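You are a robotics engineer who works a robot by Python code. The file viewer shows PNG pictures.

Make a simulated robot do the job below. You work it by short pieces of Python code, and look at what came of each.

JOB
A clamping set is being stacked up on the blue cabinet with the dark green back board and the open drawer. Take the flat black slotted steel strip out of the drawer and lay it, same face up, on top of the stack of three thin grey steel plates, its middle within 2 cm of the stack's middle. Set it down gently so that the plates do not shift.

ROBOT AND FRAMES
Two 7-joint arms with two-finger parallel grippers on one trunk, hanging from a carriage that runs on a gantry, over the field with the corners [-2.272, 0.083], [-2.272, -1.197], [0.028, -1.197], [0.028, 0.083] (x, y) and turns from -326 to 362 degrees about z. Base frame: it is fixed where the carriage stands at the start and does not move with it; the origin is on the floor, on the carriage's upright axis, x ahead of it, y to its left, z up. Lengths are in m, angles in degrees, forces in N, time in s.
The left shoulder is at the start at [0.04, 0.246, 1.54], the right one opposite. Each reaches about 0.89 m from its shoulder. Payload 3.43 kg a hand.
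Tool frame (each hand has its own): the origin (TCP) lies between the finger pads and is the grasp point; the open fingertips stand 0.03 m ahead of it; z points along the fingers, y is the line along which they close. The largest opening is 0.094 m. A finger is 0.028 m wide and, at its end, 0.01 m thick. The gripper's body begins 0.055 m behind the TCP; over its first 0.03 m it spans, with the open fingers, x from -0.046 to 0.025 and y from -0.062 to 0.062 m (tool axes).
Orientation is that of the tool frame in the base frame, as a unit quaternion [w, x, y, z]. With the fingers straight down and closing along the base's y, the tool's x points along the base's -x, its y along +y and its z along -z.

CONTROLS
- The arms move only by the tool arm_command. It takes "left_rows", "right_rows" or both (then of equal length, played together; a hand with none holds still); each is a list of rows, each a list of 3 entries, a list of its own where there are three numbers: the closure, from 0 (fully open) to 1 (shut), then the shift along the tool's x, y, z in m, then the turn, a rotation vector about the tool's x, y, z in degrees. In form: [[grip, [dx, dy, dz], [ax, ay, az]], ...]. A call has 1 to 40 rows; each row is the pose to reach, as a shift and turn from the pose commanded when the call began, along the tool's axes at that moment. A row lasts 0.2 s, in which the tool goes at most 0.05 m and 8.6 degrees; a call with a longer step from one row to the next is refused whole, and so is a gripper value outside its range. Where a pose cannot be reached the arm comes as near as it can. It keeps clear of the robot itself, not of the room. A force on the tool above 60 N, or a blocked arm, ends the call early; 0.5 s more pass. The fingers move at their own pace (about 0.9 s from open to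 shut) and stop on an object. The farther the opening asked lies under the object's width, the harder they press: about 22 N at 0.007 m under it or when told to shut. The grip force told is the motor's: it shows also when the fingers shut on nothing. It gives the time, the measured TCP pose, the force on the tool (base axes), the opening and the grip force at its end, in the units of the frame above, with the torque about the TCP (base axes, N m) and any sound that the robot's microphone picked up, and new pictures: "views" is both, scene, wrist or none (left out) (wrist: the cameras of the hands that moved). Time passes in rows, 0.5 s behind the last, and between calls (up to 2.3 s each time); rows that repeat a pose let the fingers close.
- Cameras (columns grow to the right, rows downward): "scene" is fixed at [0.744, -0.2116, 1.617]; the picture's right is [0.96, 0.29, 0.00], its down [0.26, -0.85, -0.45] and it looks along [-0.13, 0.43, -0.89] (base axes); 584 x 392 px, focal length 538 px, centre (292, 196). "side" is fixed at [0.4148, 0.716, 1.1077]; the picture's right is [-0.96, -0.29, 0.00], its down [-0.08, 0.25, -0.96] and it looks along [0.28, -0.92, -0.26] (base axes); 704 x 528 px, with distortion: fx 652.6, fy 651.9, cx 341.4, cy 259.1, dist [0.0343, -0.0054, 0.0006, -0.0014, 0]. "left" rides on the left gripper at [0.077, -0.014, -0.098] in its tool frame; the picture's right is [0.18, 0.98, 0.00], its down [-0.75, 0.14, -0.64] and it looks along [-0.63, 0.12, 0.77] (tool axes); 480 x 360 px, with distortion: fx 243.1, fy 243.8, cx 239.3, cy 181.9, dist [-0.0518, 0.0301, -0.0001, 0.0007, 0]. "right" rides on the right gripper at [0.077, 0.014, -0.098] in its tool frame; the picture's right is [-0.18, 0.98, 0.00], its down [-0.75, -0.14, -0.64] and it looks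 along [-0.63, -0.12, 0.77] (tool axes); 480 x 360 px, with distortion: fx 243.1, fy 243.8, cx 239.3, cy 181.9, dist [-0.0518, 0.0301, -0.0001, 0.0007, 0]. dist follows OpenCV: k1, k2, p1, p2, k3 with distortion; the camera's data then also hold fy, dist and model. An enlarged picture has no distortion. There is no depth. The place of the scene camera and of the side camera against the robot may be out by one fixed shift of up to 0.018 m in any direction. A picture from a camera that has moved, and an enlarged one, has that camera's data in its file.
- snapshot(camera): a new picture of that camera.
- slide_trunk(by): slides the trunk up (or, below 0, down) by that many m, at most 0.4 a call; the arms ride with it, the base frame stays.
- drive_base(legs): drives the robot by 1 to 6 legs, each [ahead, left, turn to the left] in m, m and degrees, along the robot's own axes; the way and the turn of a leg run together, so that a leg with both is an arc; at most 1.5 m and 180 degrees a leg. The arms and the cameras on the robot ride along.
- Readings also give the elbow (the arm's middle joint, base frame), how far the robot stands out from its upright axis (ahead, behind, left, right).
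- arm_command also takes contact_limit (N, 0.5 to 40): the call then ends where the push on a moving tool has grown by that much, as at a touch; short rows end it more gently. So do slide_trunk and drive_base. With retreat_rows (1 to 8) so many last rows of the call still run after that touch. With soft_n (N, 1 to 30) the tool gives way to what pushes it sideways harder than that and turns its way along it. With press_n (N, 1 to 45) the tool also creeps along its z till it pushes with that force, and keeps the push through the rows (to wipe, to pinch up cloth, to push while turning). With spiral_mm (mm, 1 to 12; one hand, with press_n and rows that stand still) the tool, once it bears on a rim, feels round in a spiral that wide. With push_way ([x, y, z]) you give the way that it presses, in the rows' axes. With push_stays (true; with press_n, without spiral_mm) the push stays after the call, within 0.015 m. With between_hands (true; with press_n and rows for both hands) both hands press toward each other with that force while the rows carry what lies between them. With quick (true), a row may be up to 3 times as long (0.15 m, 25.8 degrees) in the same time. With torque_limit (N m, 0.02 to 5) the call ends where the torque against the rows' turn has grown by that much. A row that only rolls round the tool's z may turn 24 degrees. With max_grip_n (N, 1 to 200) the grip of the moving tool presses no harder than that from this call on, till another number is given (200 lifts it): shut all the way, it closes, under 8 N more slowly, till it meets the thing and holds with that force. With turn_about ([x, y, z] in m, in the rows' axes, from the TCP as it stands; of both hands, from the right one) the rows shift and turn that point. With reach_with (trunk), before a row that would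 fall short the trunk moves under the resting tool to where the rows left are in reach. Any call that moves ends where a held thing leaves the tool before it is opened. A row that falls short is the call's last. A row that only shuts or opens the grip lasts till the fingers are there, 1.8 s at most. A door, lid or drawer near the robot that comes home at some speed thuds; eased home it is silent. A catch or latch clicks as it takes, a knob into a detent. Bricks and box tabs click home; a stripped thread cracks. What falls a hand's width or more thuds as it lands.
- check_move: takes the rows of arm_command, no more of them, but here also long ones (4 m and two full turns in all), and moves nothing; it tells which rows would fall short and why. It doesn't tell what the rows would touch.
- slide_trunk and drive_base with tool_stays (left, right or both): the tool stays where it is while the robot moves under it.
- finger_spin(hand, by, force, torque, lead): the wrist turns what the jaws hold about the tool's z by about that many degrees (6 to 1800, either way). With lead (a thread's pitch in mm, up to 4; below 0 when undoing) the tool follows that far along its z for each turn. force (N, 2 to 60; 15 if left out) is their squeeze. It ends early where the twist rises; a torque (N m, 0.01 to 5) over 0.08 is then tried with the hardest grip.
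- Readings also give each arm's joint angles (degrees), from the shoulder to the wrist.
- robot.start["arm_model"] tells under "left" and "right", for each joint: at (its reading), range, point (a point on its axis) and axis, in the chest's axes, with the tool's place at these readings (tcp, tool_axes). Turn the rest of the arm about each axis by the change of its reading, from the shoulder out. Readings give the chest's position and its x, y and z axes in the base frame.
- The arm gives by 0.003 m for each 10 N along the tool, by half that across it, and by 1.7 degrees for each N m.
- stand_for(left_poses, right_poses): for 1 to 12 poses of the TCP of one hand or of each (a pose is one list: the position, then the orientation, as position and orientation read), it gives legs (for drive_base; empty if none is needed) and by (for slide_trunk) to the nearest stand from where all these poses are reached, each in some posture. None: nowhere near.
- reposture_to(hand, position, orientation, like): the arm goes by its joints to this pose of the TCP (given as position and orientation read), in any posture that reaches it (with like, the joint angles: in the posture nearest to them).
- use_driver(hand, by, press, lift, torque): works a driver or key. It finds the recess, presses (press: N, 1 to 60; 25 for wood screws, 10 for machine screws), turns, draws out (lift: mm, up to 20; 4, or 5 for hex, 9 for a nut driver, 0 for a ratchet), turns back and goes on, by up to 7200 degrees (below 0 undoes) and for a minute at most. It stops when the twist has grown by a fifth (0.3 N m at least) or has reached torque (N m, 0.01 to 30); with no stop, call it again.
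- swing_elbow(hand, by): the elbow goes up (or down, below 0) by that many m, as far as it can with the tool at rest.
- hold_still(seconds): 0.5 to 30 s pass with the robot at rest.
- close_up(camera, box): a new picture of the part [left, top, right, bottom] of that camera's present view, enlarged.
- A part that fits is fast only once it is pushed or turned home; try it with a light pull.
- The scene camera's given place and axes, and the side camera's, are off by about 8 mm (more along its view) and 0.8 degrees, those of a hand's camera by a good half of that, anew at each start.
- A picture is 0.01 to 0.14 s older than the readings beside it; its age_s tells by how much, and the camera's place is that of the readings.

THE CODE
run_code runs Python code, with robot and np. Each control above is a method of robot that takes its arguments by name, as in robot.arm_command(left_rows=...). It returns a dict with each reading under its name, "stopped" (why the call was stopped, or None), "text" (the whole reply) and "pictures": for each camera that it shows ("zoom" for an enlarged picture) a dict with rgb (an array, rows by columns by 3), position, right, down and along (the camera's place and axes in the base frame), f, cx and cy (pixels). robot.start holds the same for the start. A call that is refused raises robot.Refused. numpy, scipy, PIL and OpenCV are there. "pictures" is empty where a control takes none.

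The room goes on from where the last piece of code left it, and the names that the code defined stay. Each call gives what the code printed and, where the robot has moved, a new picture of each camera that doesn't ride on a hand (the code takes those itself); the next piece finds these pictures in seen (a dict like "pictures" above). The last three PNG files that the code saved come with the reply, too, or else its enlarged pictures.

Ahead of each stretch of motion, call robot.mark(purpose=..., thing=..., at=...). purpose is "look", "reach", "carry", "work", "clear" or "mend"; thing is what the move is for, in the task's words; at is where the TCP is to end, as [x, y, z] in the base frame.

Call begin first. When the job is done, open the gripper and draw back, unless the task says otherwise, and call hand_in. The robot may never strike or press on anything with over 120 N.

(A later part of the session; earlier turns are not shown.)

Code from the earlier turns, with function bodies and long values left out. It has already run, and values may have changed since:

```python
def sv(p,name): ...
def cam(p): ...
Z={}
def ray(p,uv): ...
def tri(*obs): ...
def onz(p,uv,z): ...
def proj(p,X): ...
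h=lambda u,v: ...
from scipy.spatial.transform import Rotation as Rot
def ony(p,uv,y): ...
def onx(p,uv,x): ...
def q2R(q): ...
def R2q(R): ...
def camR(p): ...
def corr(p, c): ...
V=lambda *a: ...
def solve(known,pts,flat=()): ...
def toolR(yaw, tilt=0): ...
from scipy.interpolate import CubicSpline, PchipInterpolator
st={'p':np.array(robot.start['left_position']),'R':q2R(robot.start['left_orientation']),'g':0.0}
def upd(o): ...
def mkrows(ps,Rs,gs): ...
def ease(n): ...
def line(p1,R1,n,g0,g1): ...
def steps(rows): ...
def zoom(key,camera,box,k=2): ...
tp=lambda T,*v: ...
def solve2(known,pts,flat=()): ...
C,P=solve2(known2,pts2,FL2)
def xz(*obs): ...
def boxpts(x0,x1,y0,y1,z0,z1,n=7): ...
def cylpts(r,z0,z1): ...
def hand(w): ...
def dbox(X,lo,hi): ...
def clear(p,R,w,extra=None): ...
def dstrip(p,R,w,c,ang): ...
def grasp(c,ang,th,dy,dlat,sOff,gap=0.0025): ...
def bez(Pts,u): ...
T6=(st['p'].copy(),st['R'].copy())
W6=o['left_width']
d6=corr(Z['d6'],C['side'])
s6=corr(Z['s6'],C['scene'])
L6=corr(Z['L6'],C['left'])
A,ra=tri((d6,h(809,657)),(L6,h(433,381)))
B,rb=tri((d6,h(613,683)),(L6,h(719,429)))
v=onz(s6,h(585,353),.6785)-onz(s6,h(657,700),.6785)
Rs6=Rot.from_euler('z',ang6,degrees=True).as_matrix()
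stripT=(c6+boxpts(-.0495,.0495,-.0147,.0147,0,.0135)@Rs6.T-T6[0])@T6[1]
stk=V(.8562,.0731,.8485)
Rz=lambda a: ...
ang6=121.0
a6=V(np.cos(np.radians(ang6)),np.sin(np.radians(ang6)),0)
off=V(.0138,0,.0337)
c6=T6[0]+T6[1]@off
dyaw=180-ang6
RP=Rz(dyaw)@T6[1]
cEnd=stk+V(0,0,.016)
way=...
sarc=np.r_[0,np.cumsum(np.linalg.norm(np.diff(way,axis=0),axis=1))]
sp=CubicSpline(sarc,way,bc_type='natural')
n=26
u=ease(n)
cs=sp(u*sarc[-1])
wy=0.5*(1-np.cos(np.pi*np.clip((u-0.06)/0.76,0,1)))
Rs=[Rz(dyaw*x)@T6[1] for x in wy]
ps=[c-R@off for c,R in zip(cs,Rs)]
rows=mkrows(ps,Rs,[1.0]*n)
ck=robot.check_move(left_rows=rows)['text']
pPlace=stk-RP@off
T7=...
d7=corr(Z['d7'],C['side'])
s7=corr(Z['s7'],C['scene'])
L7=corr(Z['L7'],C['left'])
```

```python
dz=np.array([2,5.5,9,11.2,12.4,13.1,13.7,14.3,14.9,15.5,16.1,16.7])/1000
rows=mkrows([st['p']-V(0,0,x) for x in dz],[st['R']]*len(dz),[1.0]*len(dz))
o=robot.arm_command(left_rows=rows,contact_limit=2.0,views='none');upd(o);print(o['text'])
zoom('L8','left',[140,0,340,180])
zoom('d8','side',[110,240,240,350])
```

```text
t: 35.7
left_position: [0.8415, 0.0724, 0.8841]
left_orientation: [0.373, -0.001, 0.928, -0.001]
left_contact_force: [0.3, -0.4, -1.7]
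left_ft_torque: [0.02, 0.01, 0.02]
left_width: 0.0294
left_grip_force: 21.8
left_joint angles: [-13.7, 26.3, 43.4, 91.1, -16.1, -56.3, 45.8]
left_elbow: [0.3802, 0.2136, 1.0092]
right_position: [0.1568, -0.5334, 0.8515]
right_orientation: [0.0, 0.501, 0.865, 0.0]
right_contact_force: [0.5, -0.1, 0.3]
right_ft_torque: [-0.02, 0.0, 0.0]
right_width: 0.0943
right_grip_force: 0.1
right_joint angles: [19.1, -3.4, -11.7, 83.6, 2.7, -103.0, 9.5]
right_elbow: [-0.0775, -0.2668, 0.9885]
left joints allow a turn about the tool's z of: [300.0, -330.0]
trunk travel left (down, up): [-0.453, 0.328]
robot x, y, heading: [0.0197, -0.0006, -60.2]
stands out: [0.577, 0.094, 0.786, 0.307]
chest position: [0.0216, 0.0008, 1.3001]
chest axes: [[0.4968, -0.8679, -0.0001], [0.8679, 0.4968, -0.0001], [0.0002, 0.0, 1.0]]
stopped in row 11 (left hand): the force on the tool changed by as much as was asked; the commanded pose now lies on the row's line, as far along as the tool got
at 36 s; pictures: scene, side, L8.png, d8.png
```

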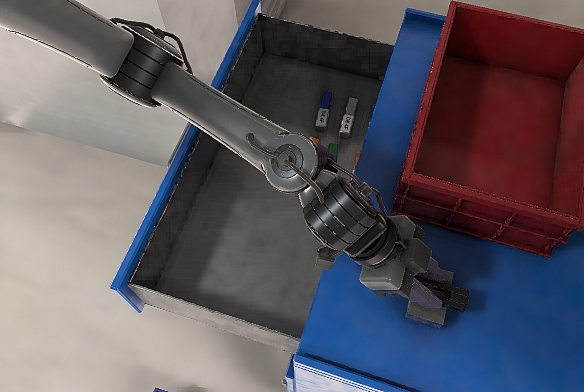

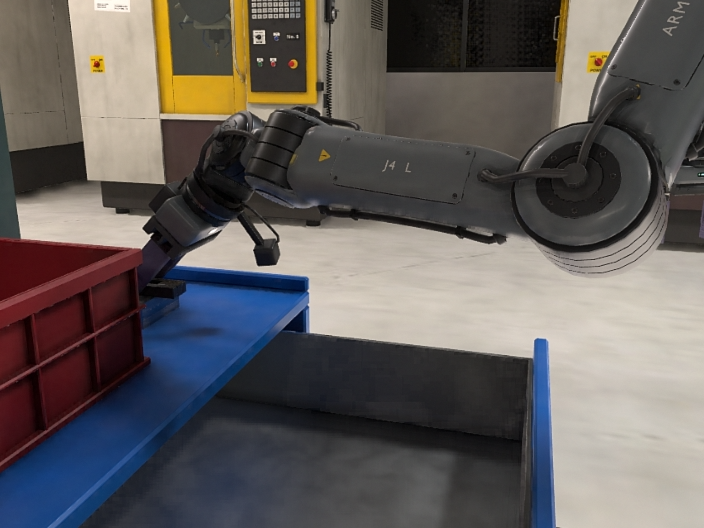

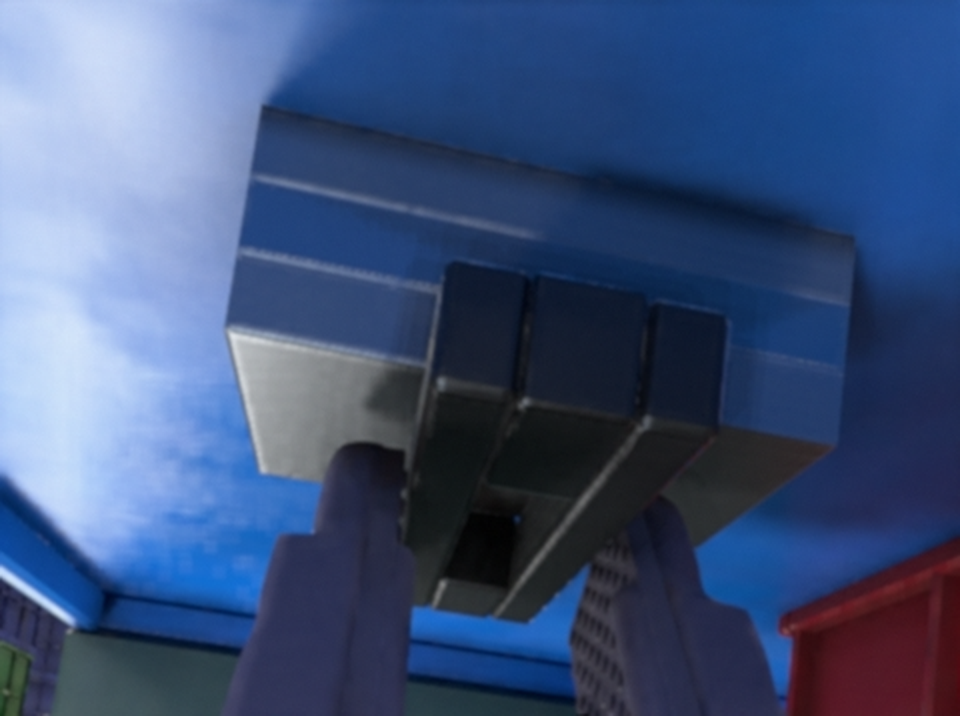

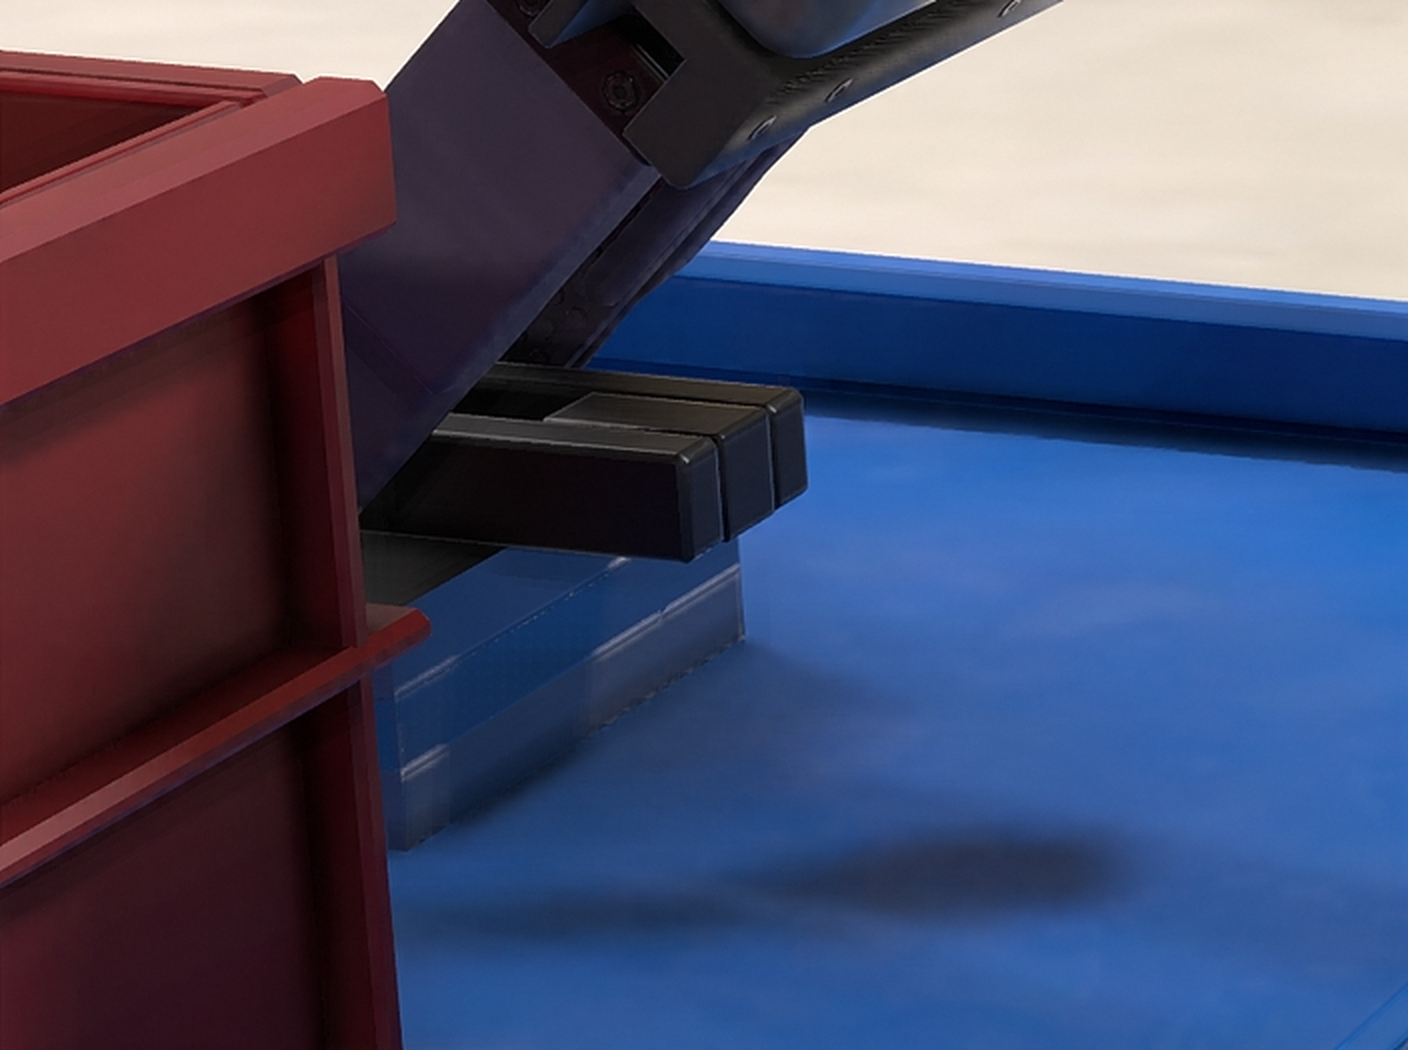

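```python
p0=st['p']-V(0,0,.0008);R0=st['R']
pEnd=p0-0.13*R0[:,2]+V(0,0,.03)
n=9;u=ease(n)
ps=[p0,p0]+[p0+(pEnd-p0)*x for x in u];gs=[1.0,0.42]+list(0.42*(1-np.clip(np.arange(1,n+1)/6,0,1)))
rows=mkrows(ps,[R0]*len(ps),gs);print(steps(rows))
ck=robot.check_move(left_rows=rows)['text'];print(ck)
if 'every row is in reach' in ck:
    robot.mark(purpose='clear',thing='flat black slotted steel strip',at=[float(x) for x in pEnd])
    o=robot.arm_command(left_rows=rows,views='wrist');upd(o);print(o['text'])
    zoom('s9','scene',[380,245,480,345])
    zoom('d9','side',[110,240,240,350])
    zoom('L9','left',[150,0,370,165])
```

```text
(np.float64(0.026580230451256463), np.float64(0.0))
every row is in reach
t: 38.7
left_position: [0.7513, 0.0722, 1.0048]
left_orientation: [0.376, -0.001, 0.927, 0.001]
left_contact_force: [0.6, 0.3, 0.2]
left_ft_torque: [0.02, 0.02, 0.01]
left_width: 0.0936
left_grip_force: 0.0
left_joint angles: [-2.3, 8.8, 63.3, 120.1, -41.5, -80.0, 42.9]
left_elbow: [0.3252, 0.1283, 0.9708]
right_position: [0.1569, -0.5333, 0.8515]
right_orientation: [0.0, 0.501, 0.865, 0.0]
right_contact_force: [0.6, 0.0, 0.2]
right_ft_torque: [-0.03, -0.02, -0.04]
right_width: 0.0943
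right_grip_force: 0.0
right_joint angles: [19.1, -3.4, -11.7, 83.6, 2.7, -103.0, 9.5]
right_elbow: [-0.0775, -0.2668, 0.9885]
left joints allow a turn about the tool's z of: [300.0, -360.0]
trunk travel left (down, up): [-0.453, 0.328]
robot x, y, heading: [0.0197, -0.0006, -60.2]
stands out: [0.577, 0.094, 0.725, 0.307]
chest position: [0.0217, 0.0009, 1.3002]
chest axes: [[0.4968, -0.8679, -0.0001], [0.8679, 0.4968, -0.0001], [0.0001, 0.0, 1.0]]
at 39 s; pictures: scene, side, s9.png, d9.png, L9.png
```

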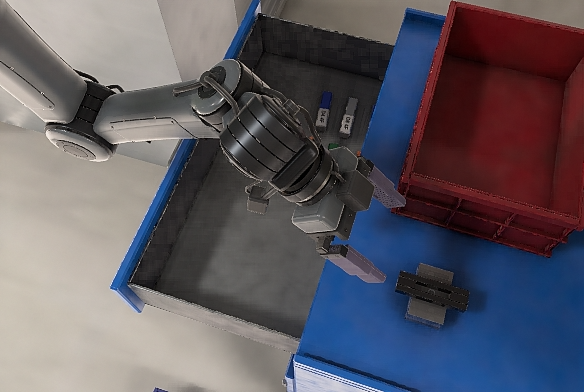

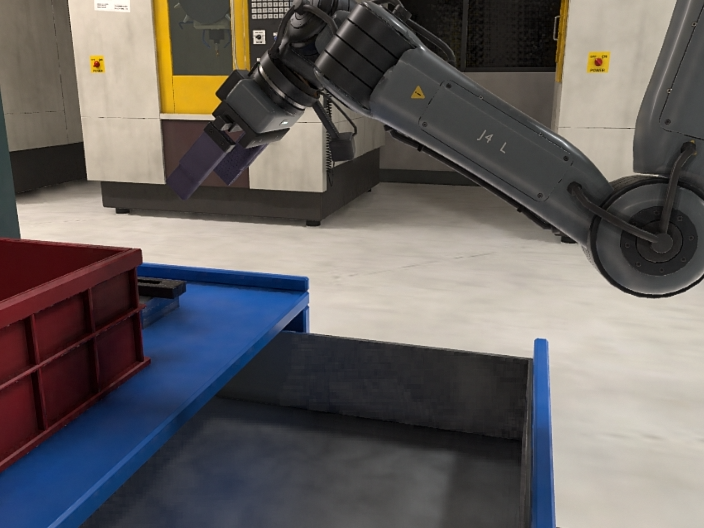

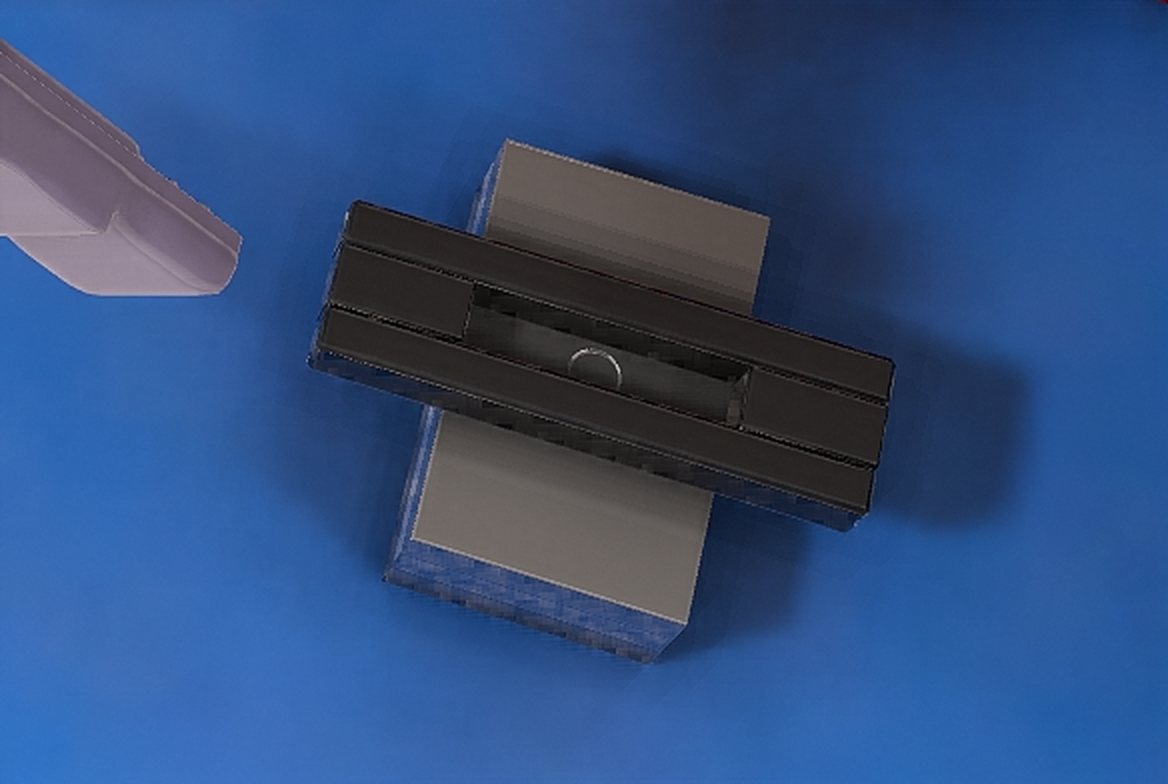

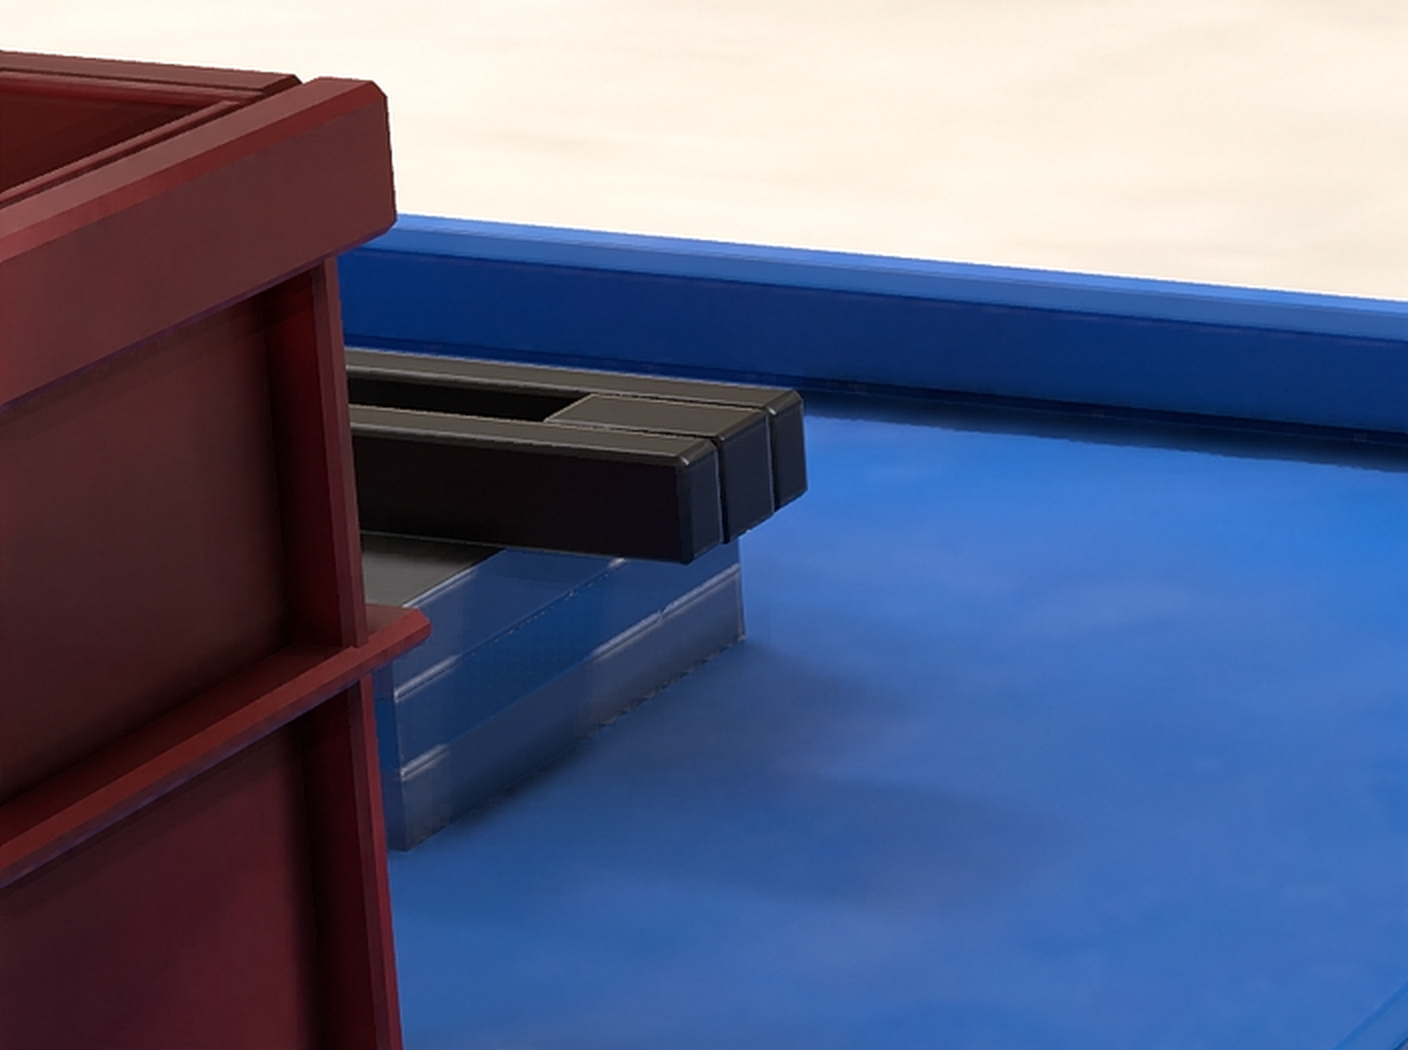

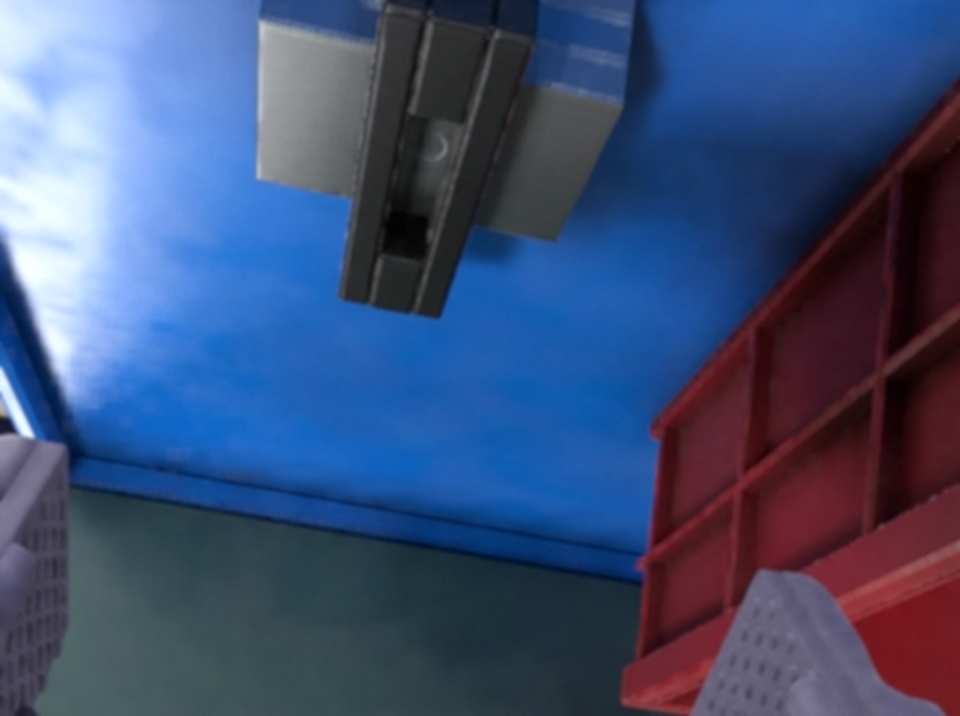

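```python
s9=corr(Z['s9'],C['scene'])
m=np.mean([onz(s9,h(*uv),0.8622) for uv in [(354,200),(895,360),(868,513),(316,350)]],0)
k9=np.array([onz(s9,h(*uv),0.8487) for uv in [(412,538),(687,624),(770,217),(506,140)]])
k0=np.array([onz(s9,uv,0.8487) for uv in [(206,268),(344,312),(385,109),(253,70)]])
print('strip',m,'stack',k9.mean(0),'offset mm',1000*np.linalg.norm((m-k9.mean(0))[:2]),'plate corner shift mm',1000*np.linalg.norm(k9-k0,axis=1))
```

```text
strip [0.8553 0.0726 0.8622] stack [0.856  0.0731 0.8487] offset mm 0.8462712877863886 plate corner shift mm [0.295  0.269  0.2963 0.1293]
at 39 s; pictures: none, as the robot has not moved
```

Request:
hand_in()

```text
Handed in.
```

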